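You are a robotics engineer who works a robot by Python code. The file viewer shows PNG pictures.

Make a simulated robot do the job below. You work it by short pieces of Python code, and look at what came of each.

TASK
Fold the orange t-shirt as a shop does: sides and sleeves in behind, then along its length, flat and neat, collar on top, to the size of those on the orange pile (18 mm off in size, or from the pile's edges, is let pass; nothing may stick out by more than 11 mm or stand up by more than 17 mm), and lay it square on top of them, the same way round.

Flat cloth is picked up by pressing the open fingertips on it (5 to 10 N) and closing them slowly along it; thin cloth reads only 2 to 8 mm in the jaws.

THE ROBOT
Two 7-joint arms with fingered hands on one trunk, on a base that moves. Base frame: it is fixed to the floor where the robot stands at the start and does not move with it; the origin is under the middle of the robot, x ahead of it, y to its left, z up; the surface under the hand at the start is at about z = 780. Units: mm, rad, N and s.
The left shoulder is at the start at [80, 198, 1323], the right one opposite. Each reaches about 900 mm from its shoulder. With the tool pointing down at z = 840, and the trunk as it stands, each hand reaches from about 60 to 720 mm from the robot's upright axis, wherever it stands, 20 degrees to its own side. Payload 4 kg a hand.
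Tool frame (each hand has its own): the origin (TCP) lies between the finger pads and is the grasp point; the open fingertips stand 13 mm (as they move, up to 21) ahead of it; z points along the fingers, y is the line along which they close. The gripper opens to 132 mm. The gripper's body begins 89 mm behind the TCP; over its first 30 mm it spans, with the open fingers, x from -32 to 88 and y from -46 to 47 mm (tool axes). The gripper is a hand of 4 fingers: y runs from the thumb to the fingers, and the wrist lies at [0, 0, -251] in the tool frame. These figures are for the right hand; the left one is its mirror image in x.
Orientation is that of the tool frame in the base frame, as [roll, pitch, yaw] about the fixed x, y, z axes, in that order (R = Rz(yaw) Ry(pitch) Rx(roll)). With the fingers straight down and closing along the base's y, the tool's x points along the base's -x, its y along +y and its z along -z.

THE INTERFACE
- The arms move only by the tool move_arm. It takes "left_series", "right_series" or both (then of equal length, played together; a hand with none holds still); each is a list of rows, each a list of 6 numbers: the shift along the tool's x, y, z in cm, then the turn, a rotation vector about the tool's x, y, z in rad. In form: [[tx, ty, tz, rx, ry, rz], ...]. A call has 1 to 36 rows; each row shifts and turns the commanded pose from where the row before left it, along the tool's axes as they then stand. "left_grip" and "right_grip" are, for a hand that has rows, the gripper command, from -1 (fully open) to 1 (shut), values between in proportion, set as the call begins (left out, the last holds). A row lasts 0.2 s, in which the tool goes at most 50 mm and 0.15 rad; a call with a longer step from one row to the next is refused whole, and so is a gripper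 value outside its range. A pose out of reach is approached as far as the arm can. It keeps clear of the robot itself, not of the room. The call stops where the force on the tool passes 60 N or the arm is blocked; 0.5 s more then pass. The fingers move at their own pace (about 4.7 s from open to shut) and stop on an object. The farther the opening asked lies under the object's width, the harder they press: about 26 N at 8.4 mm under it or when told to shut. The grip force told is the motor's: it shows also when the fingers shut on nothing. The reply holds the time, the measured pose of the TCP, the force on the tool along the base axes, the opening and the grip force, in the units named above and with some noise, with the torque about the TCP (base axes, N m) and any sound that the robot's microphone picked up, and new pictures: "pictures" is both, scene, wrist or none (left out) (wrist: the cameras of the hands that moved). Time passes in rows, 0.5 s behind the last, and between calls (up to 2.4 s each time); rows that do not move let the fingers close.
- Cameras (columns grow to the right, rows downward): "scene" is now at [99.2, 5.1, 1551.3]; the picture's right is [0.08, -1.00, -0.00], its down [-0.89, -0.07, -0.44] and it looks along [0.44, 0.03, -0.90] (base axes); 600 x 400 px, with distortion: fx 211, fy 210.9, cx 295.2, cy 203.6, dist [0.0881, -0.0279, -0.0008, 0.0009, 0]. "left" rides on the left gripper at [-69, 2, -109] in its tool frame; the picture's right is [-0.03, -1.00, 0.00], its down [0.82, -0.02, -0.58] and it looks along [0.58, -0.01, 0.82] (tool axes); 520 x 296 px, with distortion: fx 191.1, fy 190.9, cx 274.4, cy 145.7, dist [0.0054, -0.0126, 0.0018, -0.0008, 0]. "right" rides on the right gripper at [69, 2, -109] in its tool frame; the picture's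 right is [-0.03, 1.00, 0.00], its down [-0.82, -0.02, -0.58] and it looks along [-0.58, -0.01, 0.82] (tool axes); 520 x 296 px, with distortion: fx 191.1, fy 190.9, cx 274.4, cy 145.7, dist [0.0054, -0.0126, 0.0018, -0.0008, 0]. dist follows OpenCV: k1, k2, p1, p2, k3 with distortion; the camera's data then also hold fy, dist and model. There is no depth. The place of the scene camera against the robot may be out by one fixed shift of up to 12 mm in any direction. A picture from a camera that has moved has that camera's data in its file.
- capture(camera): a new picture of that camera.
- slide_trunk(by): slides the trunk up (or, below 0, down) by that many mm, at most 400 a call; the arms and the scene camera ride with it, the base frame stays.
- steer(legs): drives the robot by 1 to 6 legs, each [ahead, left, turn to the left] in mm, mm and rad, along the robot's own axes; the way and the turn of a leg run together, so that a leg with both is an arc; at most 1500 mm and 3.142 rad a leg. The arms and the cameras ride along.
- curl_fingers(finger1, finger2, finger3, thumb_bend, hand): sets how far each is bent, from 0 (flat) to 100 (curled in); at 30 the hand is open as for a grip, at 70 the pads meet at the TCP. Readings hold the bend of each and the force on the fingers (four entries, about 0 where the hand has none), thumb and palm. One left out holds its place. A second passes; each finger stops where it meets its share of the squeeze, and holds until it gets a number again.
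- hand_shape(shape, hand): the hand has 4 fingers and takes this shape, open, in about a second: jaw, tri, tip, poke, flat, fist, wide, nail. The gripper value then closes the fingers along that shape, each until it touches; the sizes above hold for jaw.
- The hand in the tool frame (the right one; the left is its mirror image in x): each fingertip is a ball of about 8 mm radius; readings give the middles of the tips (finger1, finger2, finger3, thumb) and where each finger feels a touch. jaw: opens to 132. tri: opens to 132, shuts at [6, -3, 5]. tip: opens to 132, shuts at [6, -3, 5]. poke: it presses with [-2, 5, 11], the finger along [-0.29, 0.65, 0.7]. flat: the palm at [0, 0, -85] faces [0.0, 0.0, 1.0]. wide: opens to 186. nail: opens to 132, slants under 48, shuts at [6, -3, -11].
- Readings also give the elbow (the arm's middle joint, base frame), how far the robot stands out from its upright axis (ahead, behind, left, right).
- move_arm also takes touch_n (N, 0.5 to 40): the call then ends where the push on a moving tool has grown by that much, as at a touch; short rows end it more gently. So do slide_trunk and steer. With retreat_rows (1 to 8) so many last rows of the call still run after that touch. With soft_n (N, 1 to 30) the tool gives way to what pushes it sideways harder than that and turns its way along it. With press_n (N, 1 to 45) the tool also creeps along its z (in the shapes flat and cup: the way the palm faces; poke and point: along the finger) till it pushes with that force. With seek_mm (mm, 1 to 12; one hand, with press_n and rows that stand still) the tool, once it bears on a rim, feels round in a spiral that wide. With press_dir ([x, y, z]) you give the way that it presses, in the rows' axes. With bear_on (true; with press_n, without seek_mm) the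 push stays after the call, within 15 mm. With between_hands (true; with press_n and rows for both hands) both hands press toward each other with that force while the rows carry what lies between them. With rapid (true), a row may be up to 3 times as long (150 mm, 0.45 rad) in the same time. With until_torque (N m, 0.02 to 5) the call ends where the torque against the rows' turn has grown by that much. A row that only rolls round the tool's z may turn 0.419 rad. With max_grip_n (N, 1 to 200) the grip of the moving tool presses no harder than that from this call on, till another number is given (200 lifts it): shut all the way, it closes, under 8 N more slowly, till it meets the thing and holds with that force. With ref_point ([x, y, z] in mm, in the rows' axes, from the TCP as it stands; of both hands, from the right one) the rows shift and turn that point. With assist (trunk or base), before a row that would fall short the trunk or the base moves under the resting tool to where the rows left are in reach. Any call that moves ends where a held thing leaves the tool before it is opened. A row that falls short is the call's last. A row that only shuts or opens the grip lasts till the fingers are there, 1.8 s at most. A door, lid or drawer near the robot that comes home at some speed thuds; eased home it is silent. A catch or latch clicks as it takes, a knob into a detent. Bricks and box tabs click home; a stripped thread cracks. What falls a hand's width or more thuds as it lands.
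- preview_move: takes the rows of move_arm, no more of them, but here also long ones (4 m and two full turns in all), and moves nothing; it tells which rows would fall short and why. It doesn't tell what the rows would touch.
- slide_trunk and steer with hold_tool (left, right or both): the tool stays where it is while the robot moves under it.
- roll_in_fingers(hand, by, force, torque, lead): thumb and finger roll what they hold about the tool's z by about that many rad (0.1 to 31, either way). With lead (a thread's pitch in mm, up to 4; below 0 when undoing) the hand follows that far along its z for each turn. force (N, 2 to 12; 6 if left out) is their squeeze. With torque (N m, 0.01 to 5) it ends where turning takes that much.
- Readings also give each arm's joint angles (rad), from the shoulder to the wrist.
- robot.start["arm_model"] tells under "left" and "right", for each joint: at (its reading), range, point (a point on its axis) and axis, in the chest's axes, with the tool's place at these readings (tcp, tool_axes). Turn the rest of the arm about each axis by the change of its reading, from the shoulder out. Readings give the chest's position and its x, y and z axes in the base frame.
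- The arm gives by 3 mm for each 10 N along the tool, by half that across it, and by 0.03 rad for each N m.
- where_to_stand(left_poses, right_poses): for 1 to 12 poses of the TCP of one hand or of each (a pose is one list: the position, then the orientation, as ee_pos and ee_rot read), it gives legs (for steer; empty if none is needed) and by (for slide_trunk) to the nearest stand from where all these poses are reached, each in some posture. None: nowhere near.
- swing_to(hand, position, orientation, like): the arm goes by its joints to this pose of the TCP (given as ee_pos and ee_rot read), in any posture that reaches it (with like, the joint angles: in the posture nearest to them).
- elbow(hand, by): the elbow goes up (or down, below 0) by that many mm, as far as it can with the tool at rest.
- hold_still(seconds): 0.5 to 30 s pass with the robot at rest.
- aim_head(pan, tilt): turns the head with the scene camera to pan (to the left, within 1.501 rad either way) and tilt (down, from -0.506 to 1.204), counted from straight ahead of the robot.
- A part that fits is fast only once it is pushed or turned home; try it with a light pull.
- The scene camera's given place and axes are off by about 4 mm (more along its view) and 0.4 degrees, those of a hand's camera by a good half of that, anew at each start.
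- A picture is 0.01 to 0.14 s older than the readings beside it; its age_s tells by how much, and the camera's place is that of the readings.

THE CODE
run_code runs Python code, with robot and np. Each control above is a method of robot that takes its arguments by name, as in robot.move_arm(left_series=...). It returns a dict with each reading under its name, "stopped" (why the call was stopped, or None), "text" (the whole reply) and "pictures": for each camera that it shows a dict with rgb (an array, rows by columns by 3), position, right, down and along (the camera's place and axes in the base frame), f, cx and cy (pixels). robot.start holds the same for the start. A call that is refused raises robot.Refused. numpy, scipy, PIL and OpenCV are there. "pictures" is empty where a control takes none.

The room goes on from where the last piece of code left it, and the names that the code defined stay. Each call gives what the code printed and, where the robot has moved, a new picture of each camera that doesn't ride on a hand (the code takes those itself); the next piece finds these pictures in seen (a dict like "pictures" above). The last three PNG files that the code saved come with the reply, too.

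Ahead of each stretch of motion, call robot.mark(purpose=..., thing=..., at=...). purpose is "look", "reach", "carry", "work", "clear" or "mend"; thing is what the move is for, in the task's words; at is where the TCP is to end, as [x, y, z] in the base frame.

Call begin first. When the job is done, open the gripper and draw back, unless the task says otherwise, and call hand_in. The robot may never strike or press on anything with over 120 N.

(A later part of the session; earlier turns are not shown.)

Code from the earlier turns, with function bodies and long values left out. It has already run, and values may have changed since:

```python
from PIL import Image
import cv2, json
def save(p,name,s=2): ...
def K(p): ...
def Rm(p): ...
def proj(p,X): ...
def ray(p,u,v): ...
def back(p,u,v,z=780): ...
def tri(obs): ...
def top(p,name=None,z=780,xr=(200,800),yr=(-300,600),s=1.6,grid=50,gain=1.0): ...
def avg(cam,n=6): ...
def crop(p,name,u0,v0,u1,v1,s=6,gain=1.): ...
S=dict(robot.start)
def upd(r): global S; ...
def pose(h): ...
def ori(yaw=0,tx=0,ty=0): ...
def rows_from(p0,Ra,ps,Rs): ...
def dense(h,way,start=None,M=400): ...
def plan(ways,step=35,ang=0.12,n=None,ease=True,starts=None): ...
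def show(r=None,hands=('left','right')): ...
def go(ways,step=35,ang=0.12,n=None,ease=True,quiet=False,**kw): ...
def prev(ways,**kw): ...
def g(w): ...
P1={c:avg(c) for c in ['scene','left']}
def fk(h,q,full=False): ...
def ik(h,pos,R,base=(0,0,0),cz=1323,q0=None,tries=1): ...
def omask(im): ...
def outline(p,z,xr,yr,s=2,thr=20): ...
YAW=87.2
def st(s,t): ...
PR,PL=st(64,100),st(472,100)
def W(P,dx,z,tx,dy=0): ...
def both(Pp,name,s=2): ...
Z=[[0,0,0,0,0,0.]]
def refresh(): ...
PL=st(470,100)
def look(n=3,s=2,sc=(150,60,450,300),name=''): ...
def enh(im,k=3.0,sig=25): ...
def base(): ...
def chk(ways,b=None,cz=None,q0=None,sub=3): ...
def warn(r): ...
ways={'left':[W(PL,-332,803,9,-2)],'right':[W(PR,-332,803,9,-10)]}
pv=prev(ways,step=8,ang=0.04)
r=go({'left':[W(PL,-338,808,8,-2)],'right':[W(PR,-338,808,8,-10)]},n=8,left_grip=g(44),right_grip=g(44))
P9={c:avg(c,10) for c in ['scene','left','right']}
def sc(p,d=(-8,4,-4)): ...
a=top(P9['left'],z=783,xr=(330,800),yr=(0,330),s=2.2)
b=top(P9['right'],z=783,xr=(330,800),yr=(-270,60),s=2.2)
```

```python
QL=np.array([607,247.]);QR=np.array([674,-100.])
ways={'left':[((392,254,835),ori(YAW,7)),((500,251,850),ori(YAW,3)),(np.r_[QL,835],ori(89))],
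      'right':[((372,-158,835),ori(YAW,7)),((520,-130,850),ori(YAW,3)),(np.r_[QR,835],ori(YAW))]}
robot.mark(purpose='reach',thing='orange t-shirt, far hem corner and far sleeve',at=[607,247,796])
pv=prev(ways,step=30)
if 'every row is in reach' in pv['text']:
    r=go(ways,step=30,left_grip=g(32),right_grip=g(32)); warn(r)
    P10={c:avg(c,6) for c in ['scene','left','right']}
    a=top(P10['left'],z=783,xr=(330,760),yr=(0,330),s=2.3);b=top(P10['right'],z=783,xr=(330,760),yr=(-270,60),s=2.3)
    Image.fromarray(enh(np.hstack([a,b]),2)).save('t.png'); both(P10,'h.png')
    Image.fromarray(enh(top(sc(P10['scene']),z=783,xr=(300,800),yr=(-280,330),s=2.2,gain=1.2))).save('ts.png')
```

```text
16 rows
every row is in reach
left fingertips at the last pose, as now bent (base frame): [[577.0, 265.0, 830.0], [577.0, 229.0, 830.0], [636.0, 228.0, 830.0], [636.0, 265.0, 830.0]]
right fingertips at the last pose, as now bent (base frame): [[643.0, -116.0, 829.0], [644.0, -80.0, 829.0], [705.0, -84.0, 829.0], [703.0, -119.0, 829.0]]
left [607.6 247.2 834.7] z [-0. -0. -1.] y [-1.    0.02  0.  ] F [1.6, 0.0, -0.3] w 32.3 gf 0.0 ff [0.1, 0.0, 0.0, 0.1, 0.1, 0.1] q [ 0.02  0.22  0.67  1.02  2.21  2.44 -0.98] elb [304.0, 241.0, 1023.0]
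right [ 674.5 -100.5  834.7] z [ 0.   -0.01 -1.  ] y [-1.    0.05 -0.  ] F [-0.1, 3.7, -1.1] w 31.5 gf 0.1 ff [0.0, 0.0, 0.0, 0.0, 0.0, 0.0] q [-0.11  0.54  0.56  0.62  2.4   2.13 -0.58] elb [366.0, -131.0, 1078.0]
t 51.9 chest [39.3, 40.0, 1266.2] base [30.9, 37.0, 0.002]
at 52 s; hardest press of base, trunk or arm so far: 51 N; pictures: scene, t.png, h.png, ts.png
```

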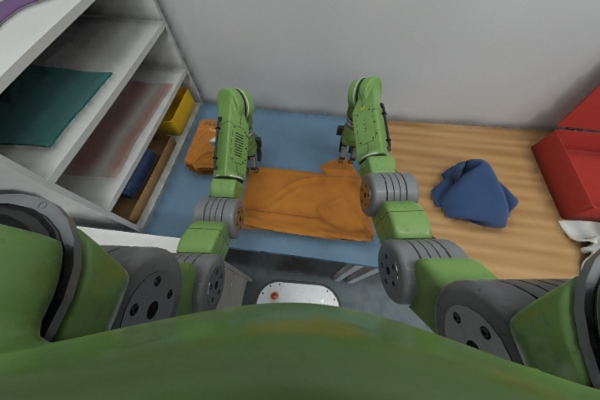

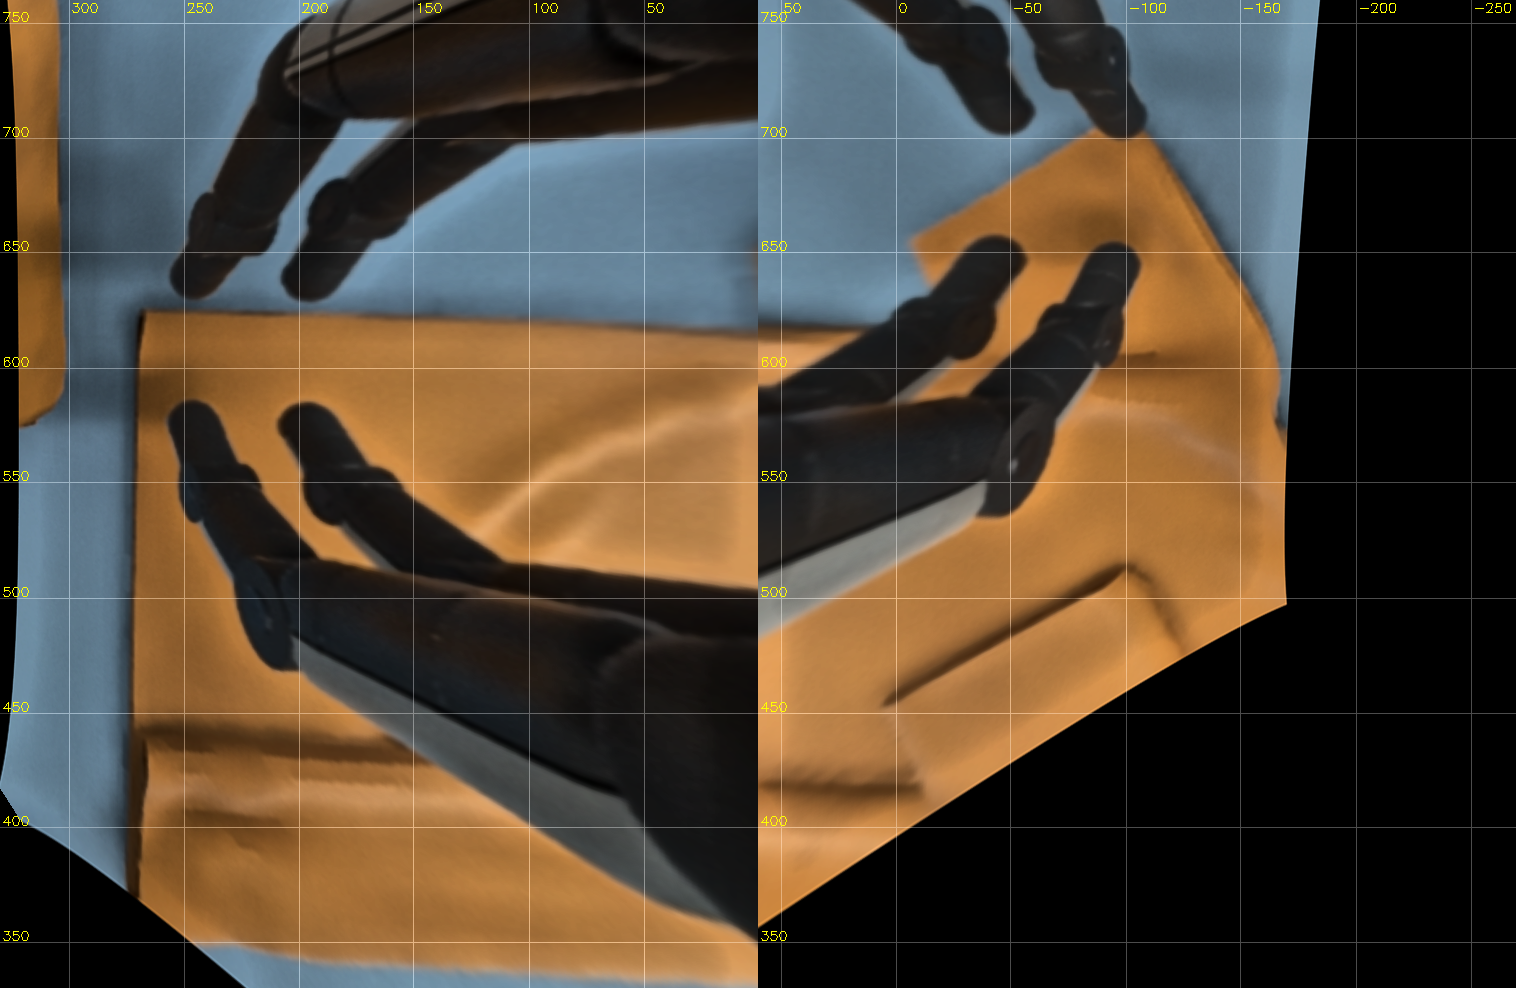

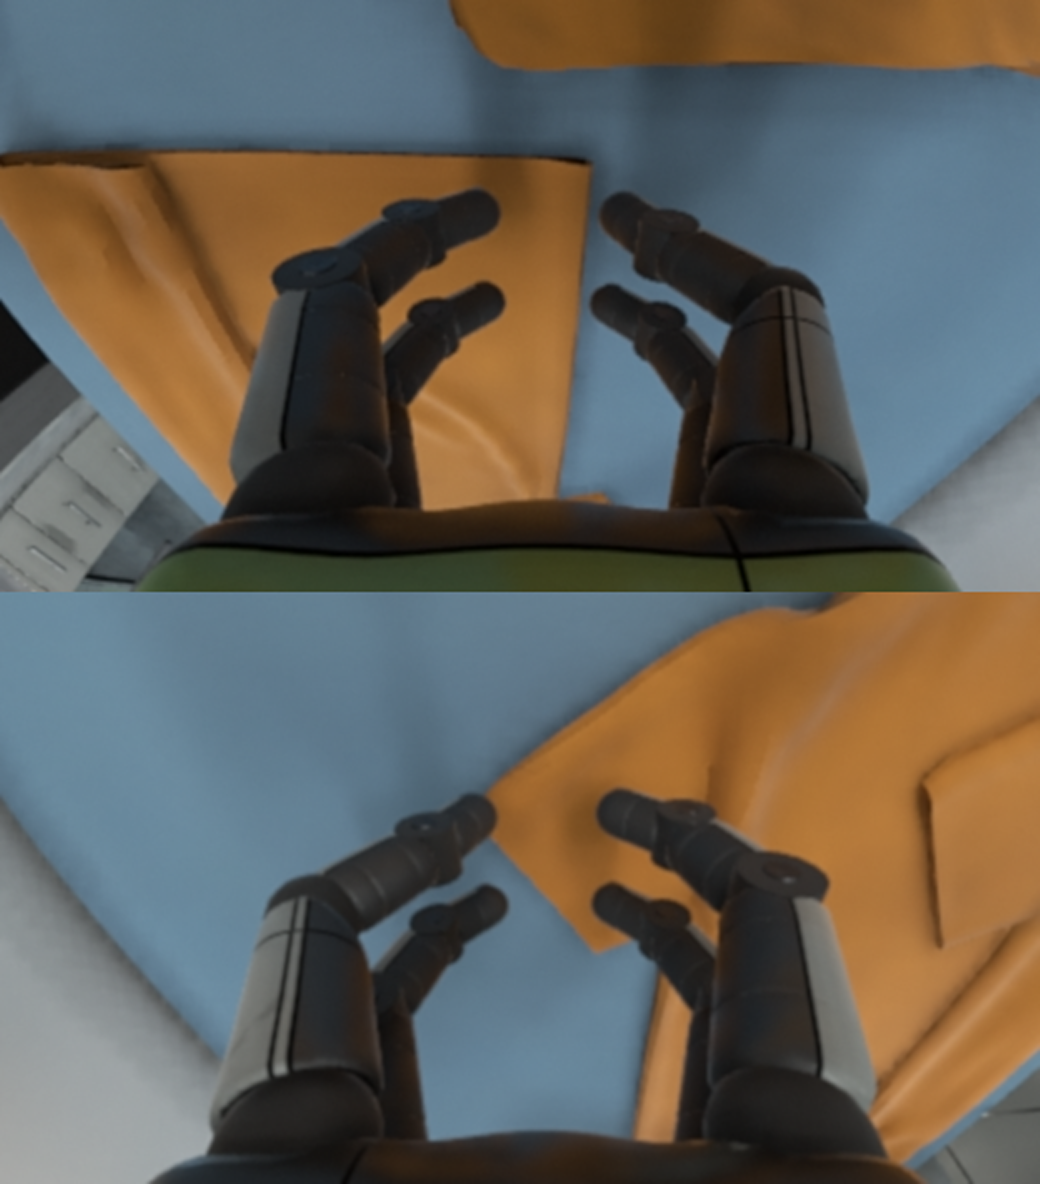

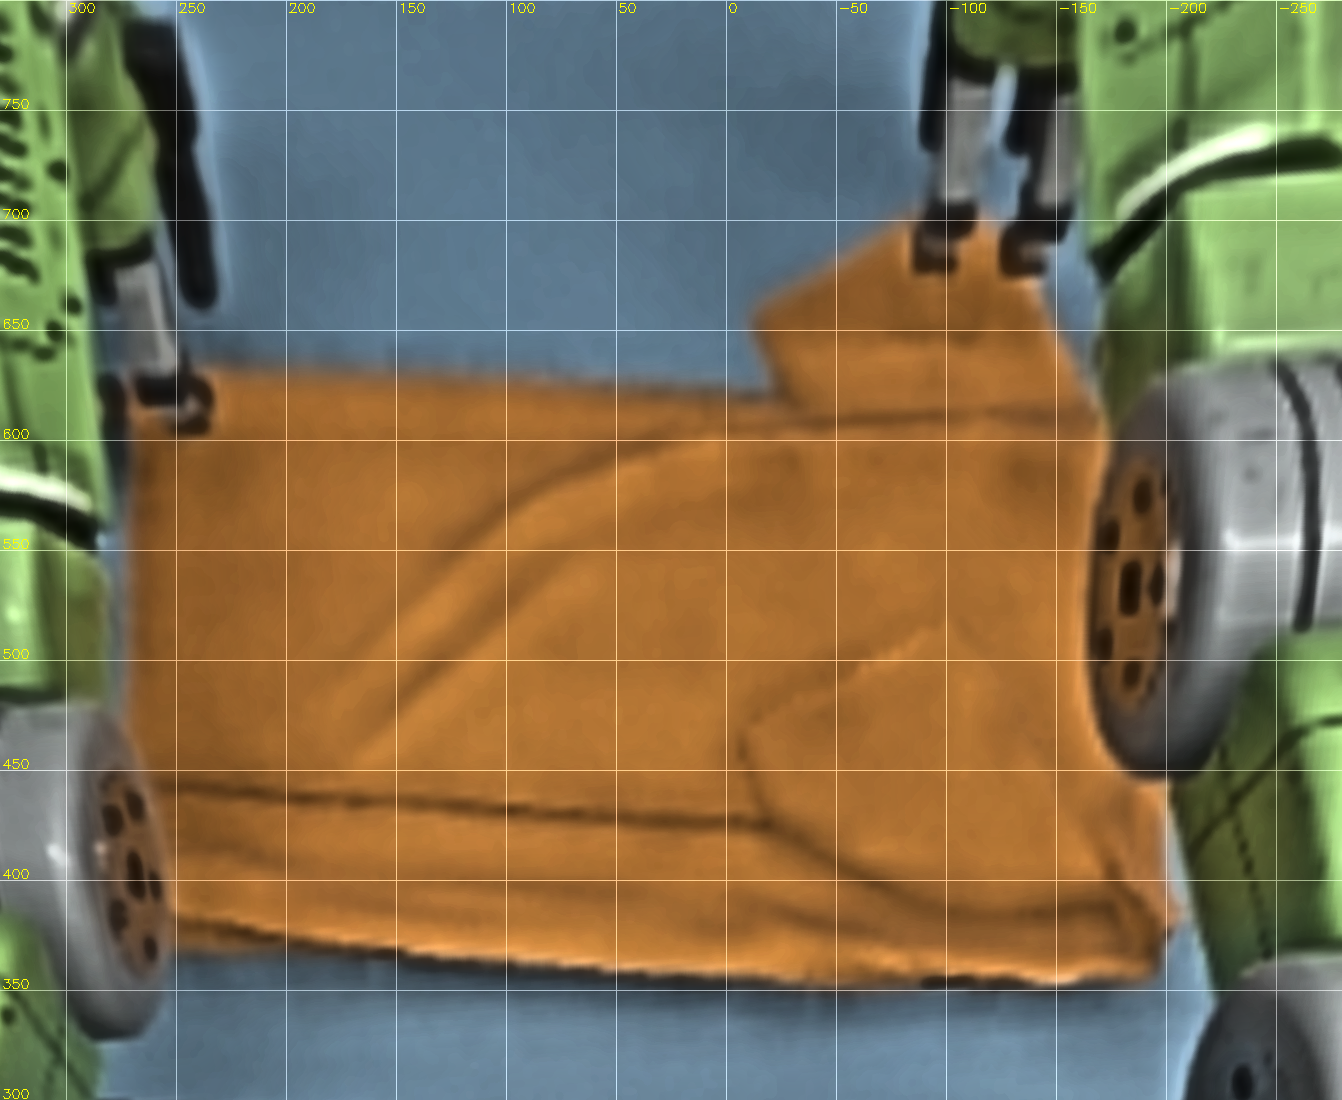

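```python
QL=np.array([598,244.]);QR=np.array([668,-97.])
robot.mark(purpose='reach',thing='orange t-shirt, far hem corner and far sleeve',at=[598,244,796])
r=go({'left':[(np.r_[QL,801],ori(89))],'right':[(np.r_[QR,801],ori(YAW))]},step=13)
r=upd(robot.move_arm(left_series=Z*6,right_series=Z*6,press_n=7)); show(r)
robot.mark(purpose='work',thing='pinch the far side of the orange t-shirt',at=[598,244,796])
r=upd(robot.move_arm(left_series=Z*8,right_series=Z*8,press_n=7,left_grip=1,right_grip=1)); show(r); warn(r)
P11=look(sc=(150,100,450,320))
```

```text
left [597.9 243.9 801.5] z [-0.  0. -1.] y [-1.    0.02  0.  ] F [0.3, 1.3, 0.9] w 32.3 gf 0.0 ff [0.0, 0.0, 0.0, 0.0, 0.0, 0.0] q [ 0.01  0.19  0.59  1.06  2.28  2.33 -0.89] elb [291.0, 239.0, 1008.0]
right [667.5 -96.7 800.7] z [-0.  0. -1.] y [-1.    0.05  0.  ] F [-0.1, 0.1, 1.3] w 31.5 gf 0.0 ff [0.0, 0.1, 0.1, 0.0, 0.0, 0.1] q [-0.11  0.53  0.49  0.64  2.46  2.04 -0.52] elb [360.0, -131.0, 1064.0]
t 53.3 chest [39.2, 40.0, 1266.2] base [30.9, 37.0, 0.002]
left [597.9 243.9 795.6] z [-0.  0. -1.] y [-1.    0.02  0.  ] F [0.0, -0.1, 8.2] w 31.9 gf 0.1 ff [0.1, 0.0, 0.1, 0.1, 0.0, 0.1] q [ 0.01  0.2   0.57  1.05  2.3   2.3  -0.87] elb [293.0, 239.0, 1007.0]
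right [668.  -96.5 795.4] z [ 0.  0. -1.] y [-1.    0.05 -0.  ] F [-1.3, 1.9, 6.9] w 31.9 gf 0.0 ff [0.0, 0.1, 0.0, 0.0, 0.0, 0.0] q [-0.11  0.55  0.46  0.63  2.48  2.   -0.5 ] elb [362.0, -131.0, 1063.0]
t 55.0 chest [36.8, 39.7, 1266.4] base [30.9, 37.0, 0.002]
left [598.4 244.  795.5] z [ 0.  0. -1.] y [-1.    0.02 -0.  ] F [1.9, 0.2, 6.7] w 0.0 gf 25.8 ff [0.0, 0.1, 0.1, 0.0, 0.0, 0.1] q [ 0.02  0.2   0.57  1.06  2.3   2.3  -0.87] elb [291.0, 239.0, 1006.0]
right [668.1 -96.5 796.1] z [ 0.  0. -1.] y [-1.    0.05 -0.  ] F [-0.5, 2.3, 5.8] w 0.0 gf 26.2 ff [0.0, 0.1, 0.0, 0.0, 0.0, 0.0] q [-0.11  0.54  0.46  0.64  2.48  2.01 -0.51] elb [361.0, -131.0, 1063.0]
t 58.7 chest [37.6, 39.8, 1266.3] base [30.9, 37.0, 0.002]
at 59 s; hardest press of base, trunk or arm so far: 51 N; pictures: scene, h.png, c.png
```

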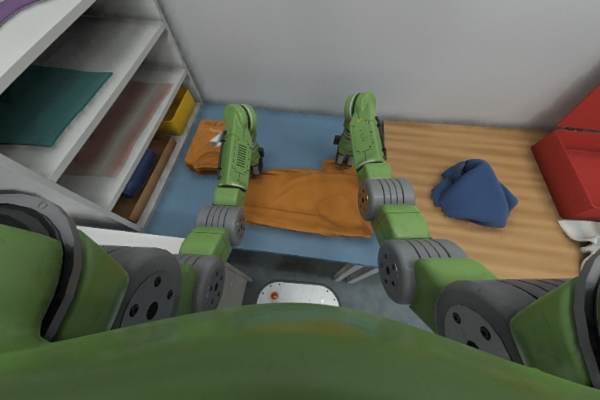

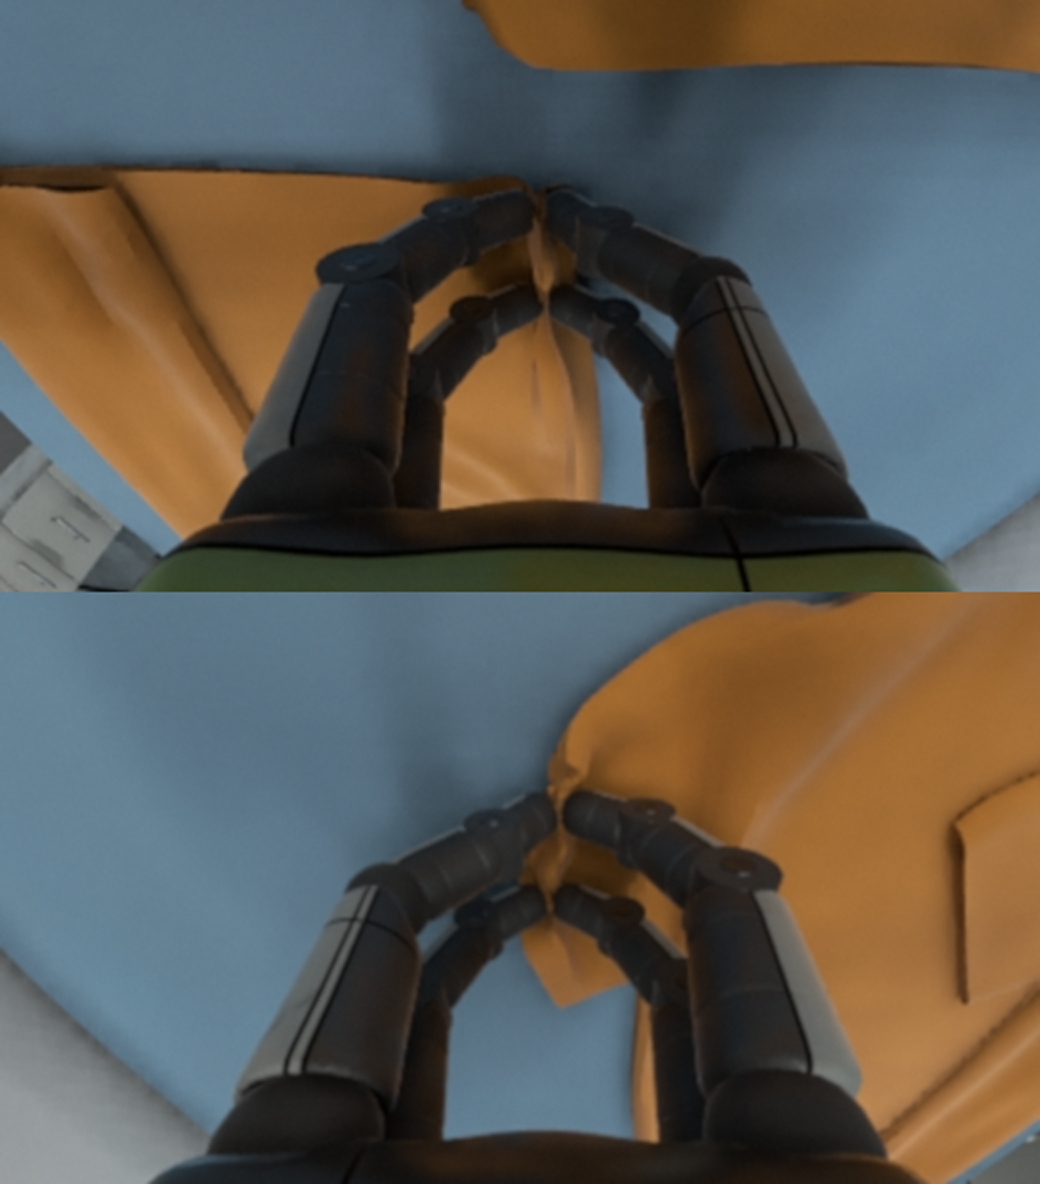

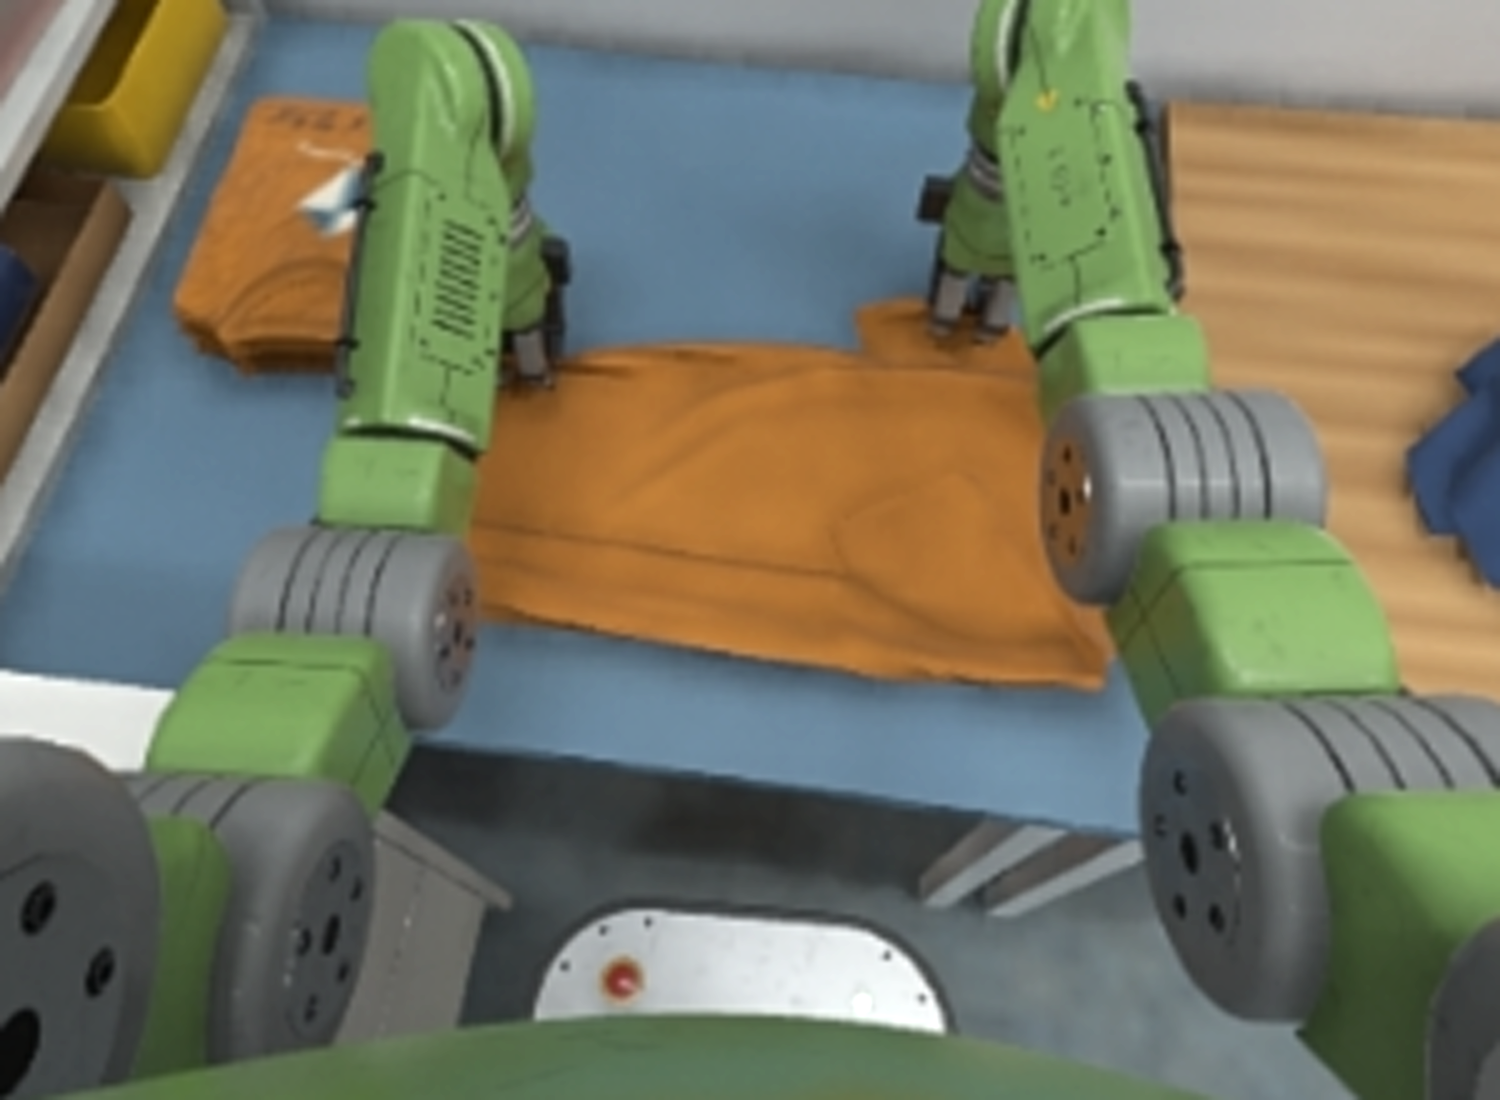

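```python
P11={c:avg(c,8) for c in ['scene','left','right']}
def edge_x(p,ys,x0,x1,z=783,thr=25):
    """first and last x with orange along each y"""
    out=[]
    xs=np.arange(x0,x1,0.5)
    for y in ys:
        v=0
        for dy in (-4,0,4):
            uv=proj(p,np.stack([xs,np.full_like(xs,y+dy),np.full_like(xs,z)],1)).astype(np.float32)
            c=cv2.remap(p['rgb'],uv[:,0][None],uv[:,1][None],cv2.INTER_LINEAR)[0].astype(float); v=v+(c[:,0]-c[:,2])/3
        i=np.where(v>thr)[0]
        out.append((y,float(xs[i[0]]),float(xs[i[-1]])) if len(i) else (y,None,None))
    return out
ys=[240,200,150,100,50,0,-50,-100,-150]
print(edge_x(sc(P10['scene']),ys,320,740)); print(edge_x(sc(P11['scene']),ys,320,740))
Image.fromarray(enh(top(sc(P11['scene']),z=783,xr=(300,800),yr=(-280,330),s=2.2,gain=1.2))).save('ts.png')
crop(P11['left'],'a.png',200,60,340,190,8,1.6);crop(P11['right'],'b.png',200,50,340,220,7,1.4)
```

```text
[(240, 368.0, 630.0), (200, 368.5, 632.0), (150, 365.5, 630.5), (100, 361.0, 629.0), (50, 357.5, 625.0), (0, 354.5, 621.5), (-50, 351.0, 681.0), (-100, 353.5, 692.0), (-150, 352.0, 651.5)]
[(240, 384.0, 585.5), (200, 383.0, 619.5), (150, 379.0, 629.5), (100, 374.5, 635.5), (50, 369.5, 638.0), (0, 366.0, 636.5), (-50, 361.5, 689.5), (-100, 363.5, 672.5), (-150, 365.0, 667.0)]
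at 59 s; hardest press of base, trunk or arm so far: 51 N; pictures: ts.png, a.png, b.png
```

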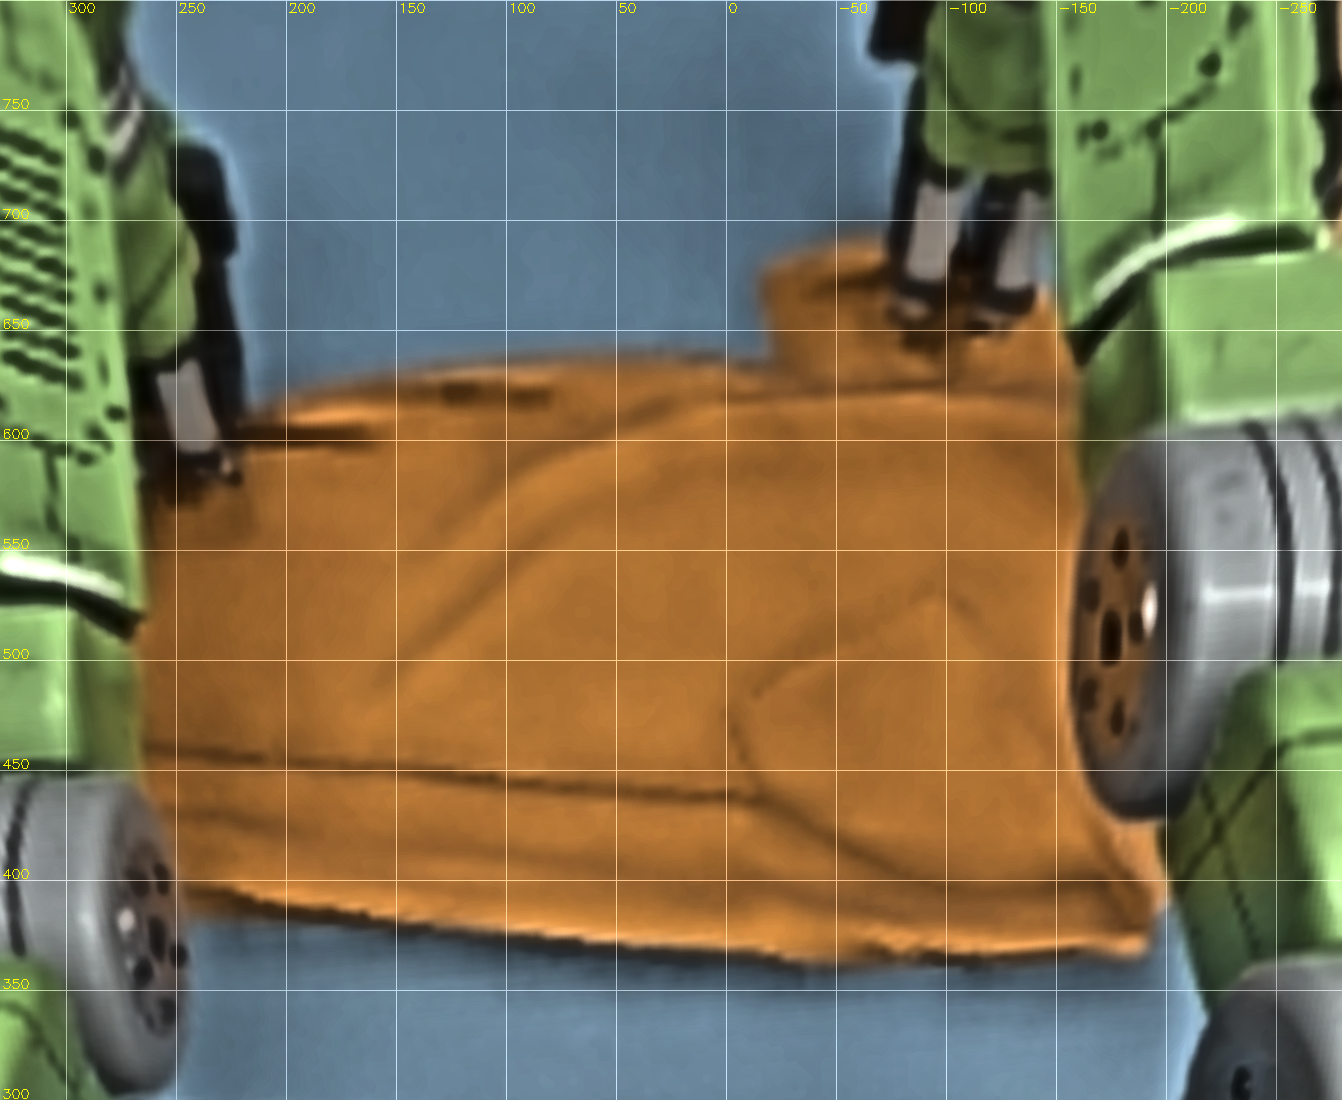

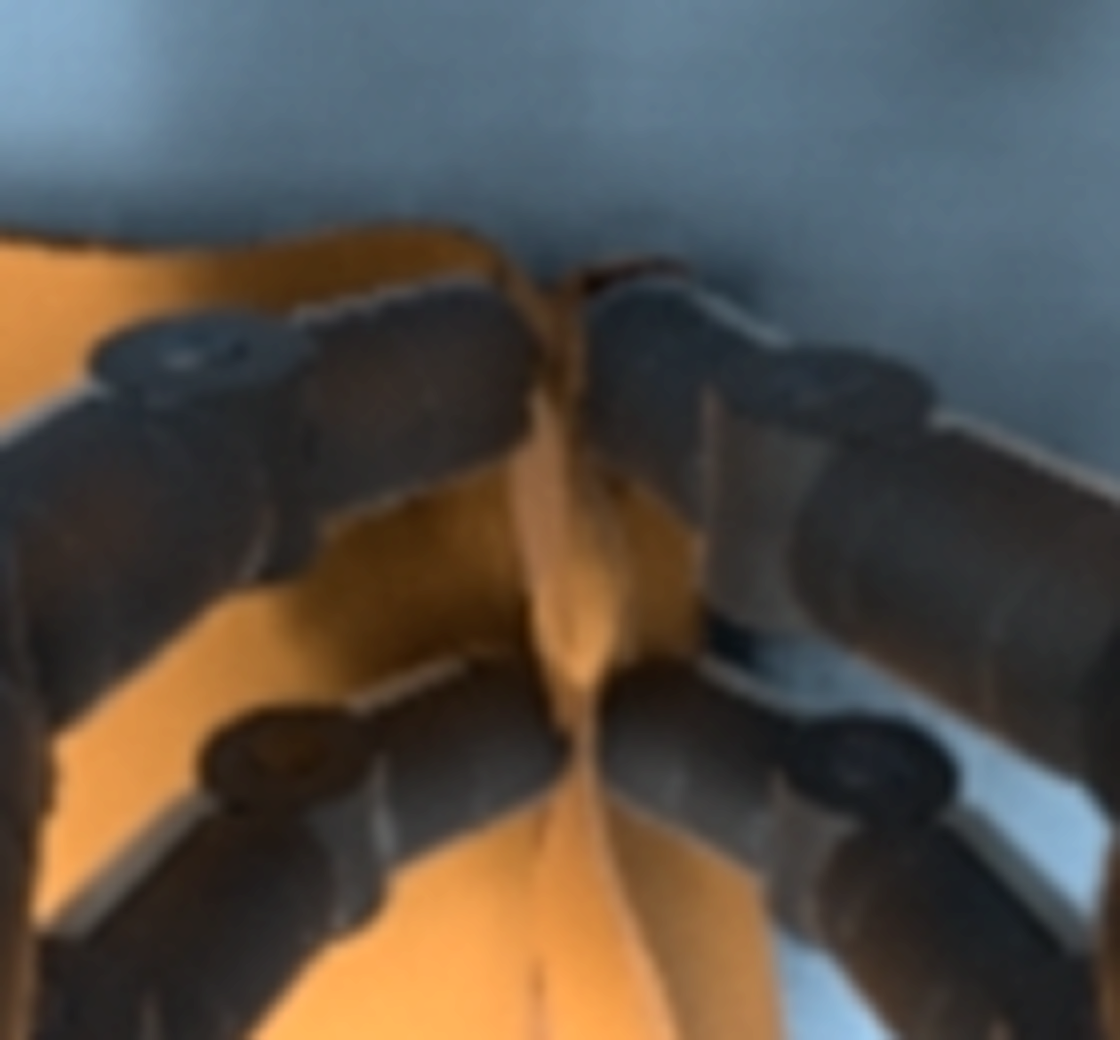

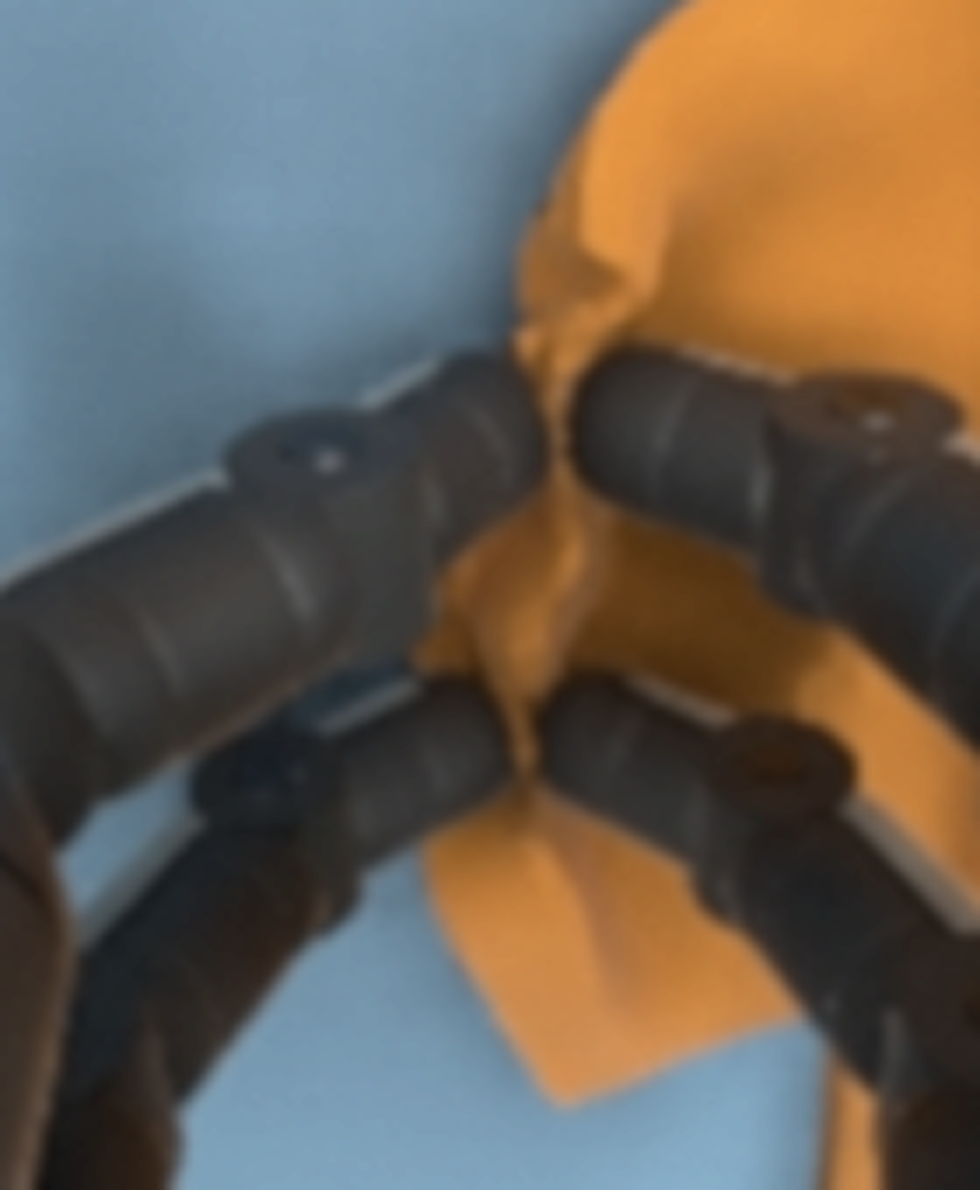

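```python
robot.mark(purpose='work',thing='fold the second side and sleeve of the orange t-shirt in',at=[535,247,813])
L=[(595,244,814,0),(581,245,830,4),(565,246,835,9),(549,247,827,14),(537,247,815,18)]
R_=[(657,-96,838,0),(603,-93,880,4),(542,-91,887,9),(480,-88,860,14),(436,-86,820,18)]
ways={'left':[((x,y,z),ori(88.5,t)) for x,y,z,t in L],'right':[((x,y,z),ori(YAW,t)) for x,y,z,t in R_]}
chk({h:w[-1:] for h,w in ways.items()})
pv=prev(ways,step=17)
if 'every row is in reach' in pv['text']:
    r=go(ways,step=17); warn(r); P12=look(n=6,sc=(150,100,450,320))
    print(edge_x(sc(P12['scene']),ys,320,740))
```

```text
left [537 247 815] err 0.0 [ 0.03 -0.25  0.61  1.65  2.44  2.08 -0.76] ua [  38.  197. -163.] elb [ 130.  199. -307.]
right [436 -86 820] err 0.0 [-0.29 -0.57  0.66  1.92  2.33  2.12 -0.42] ua [  -7. -223. -141.] elb [  41. -209. -306.]
24 rows
every row is in reach
left fingertips at the last pose, as now bent (base frame): [[528.0, 265.0, 803.0], [529.0, 229.0, 803.0], [544.0, 229.0, 808.0], [542.0, 265.0, 808.0]]
right fingertips at the last pose, as now bent (base frame): [[425.0, -104.0, 808.0], [431.0, -68.0, 809.0], [446.0, -69.0, 814.0], [439.0, -104.0, 812.0]]
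left [536.6 247.7 811.2] z [ 0.3   0.   -0.95] y [-0.95  0.02 -0.3 ] F [0.6, -0.4, 0.4] w 0.0 gf 26.7 ff [0.1, 0.0, 0.1, 0.0, 0.1, 0.0] q [ 0.03 -0.26  0.63  1.62  2.45  2.07 -0.75] elb [166.0, 239.0, 960.0]
right [435.8 -86.4 816.9] z [ 0.3   0.   -0.95] y [-0.95  0.05 -0.3 ] F [1.6, 0.2, 1.2] w 0.0 gf 25.9 ff [0.1, 0.1, 0.0, 0.1, 0.1, 0.1] q [-0.29 -0.69  0.85  1.78  2.38  2.03 -0.37] elb [73.0, -170.0, 977.0]
t 63.9 chest [36.9, 39.9, 1266.2] base [30.9, 37.0, 0.002]
[(240, 383.0, 556.0), (200, 383.0, 570.5), (150, 378.5, 568.5), (100, 374.0, 564.5), (50, 369.0, 561.0), (0, 366.0, 558.0), (-50, 361.5, 554.5), (-100, 364.5, 555.5), (-150, None, None)]
at 64 s; hardest press of base, trunk or arm so far: 51 N; pictures: scene, h.png, c.png
```

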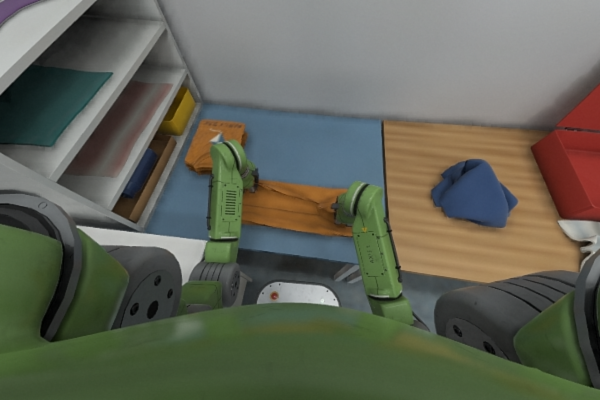

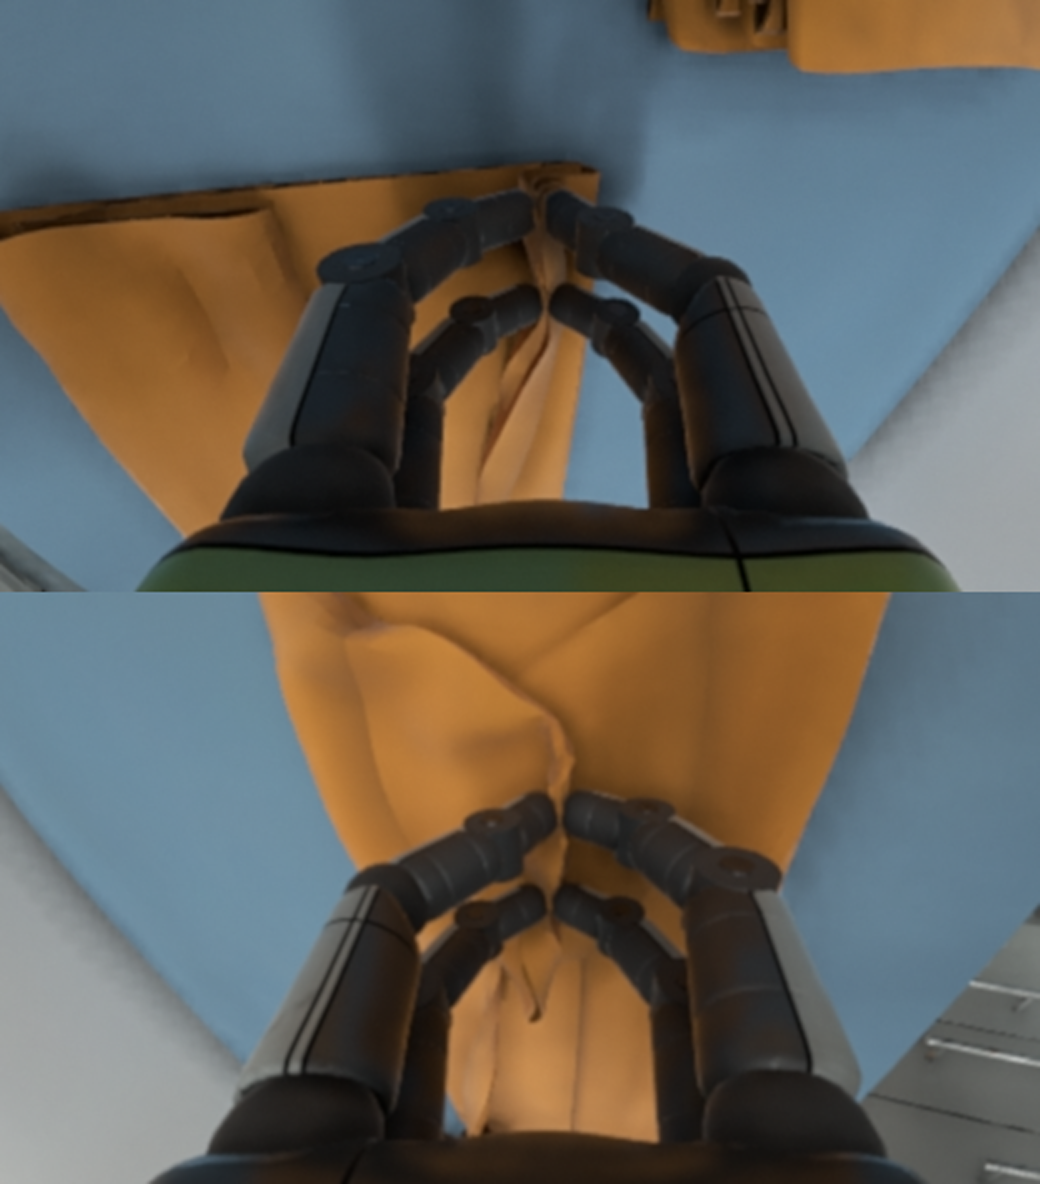

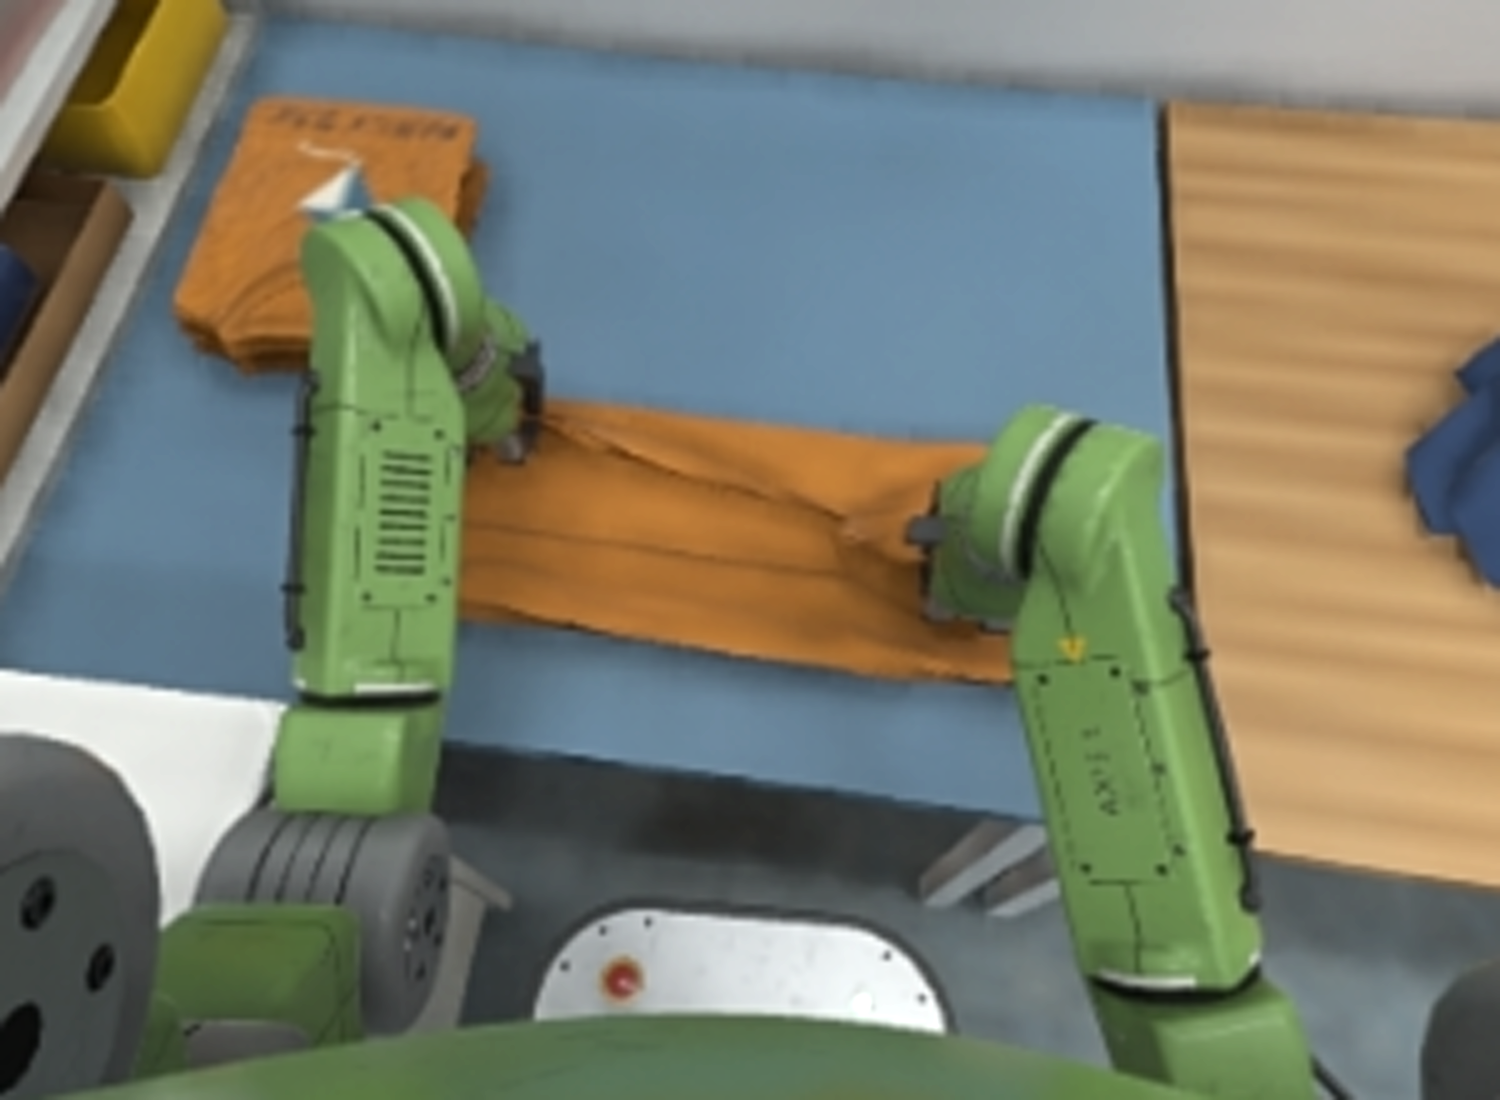

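```python
print(edge_x(P12['left'],[260,240,150,100],500,640,z=788),edge_x(P12['right'],[-150,-130,-110],330,640,z=788))
robot.mark(purpose='clear',thing='orange t-shirt, second fold',at=[521,248,812])
r=go({'left':[((521,248,812),ori(88.5,18))],'right':[((420,-86,818),ori(YAW,18))]},n=6,ease=False,left_grip=g(32),right_grip=g(32)); warn(r); P13=look(n=4,sc=(150,100,450,320))
```

```text
[(260, 539.5, 541.5), (240, 503.5, 553.5), (150, 500.0, 626.5), (100, 500.0, 639.5)] [(-150, 356.0, 553.0), (-130, 356.0, 558.0), (-110, 356.5, 559.5)]
left [520.8 247.5 811.9] z [ 0.31  0.   -0.95] y [-0.95  0.02 -0.31] F [0.9, 1.4, -0.1] w 32.7 gf 0.1 ff [0.0, 0.0, 0.0, 0.1, 0.1, 0.0] q [ 0.03 -0.32  0.64  1.68  2.45  2.07 -0.75] elb [149.0, 238.0, 959.0]
right [419.9 -85.8 817.6] z [ 0.31  0.   -0.95] y [-0.95  0.05 -0.31] F [0.1, 0.5, 1.5] w 31.9 gf 0.0 ff [0.0, 0.0, 0.1, 0.0, 0.0, 0.0] q [-0.31 -0.74  0.84  1.85  2.38  2.01 -0.33] elb [57.0, -176.0, 979.0]
t 66.1 chest [36.6, 39.9, 1266.2] base [30.9, 37.0, 0.002]
at 66 s; hardest press of base, trunk or arm so far: 51 N; pictures: scene, h.png, c.png
```

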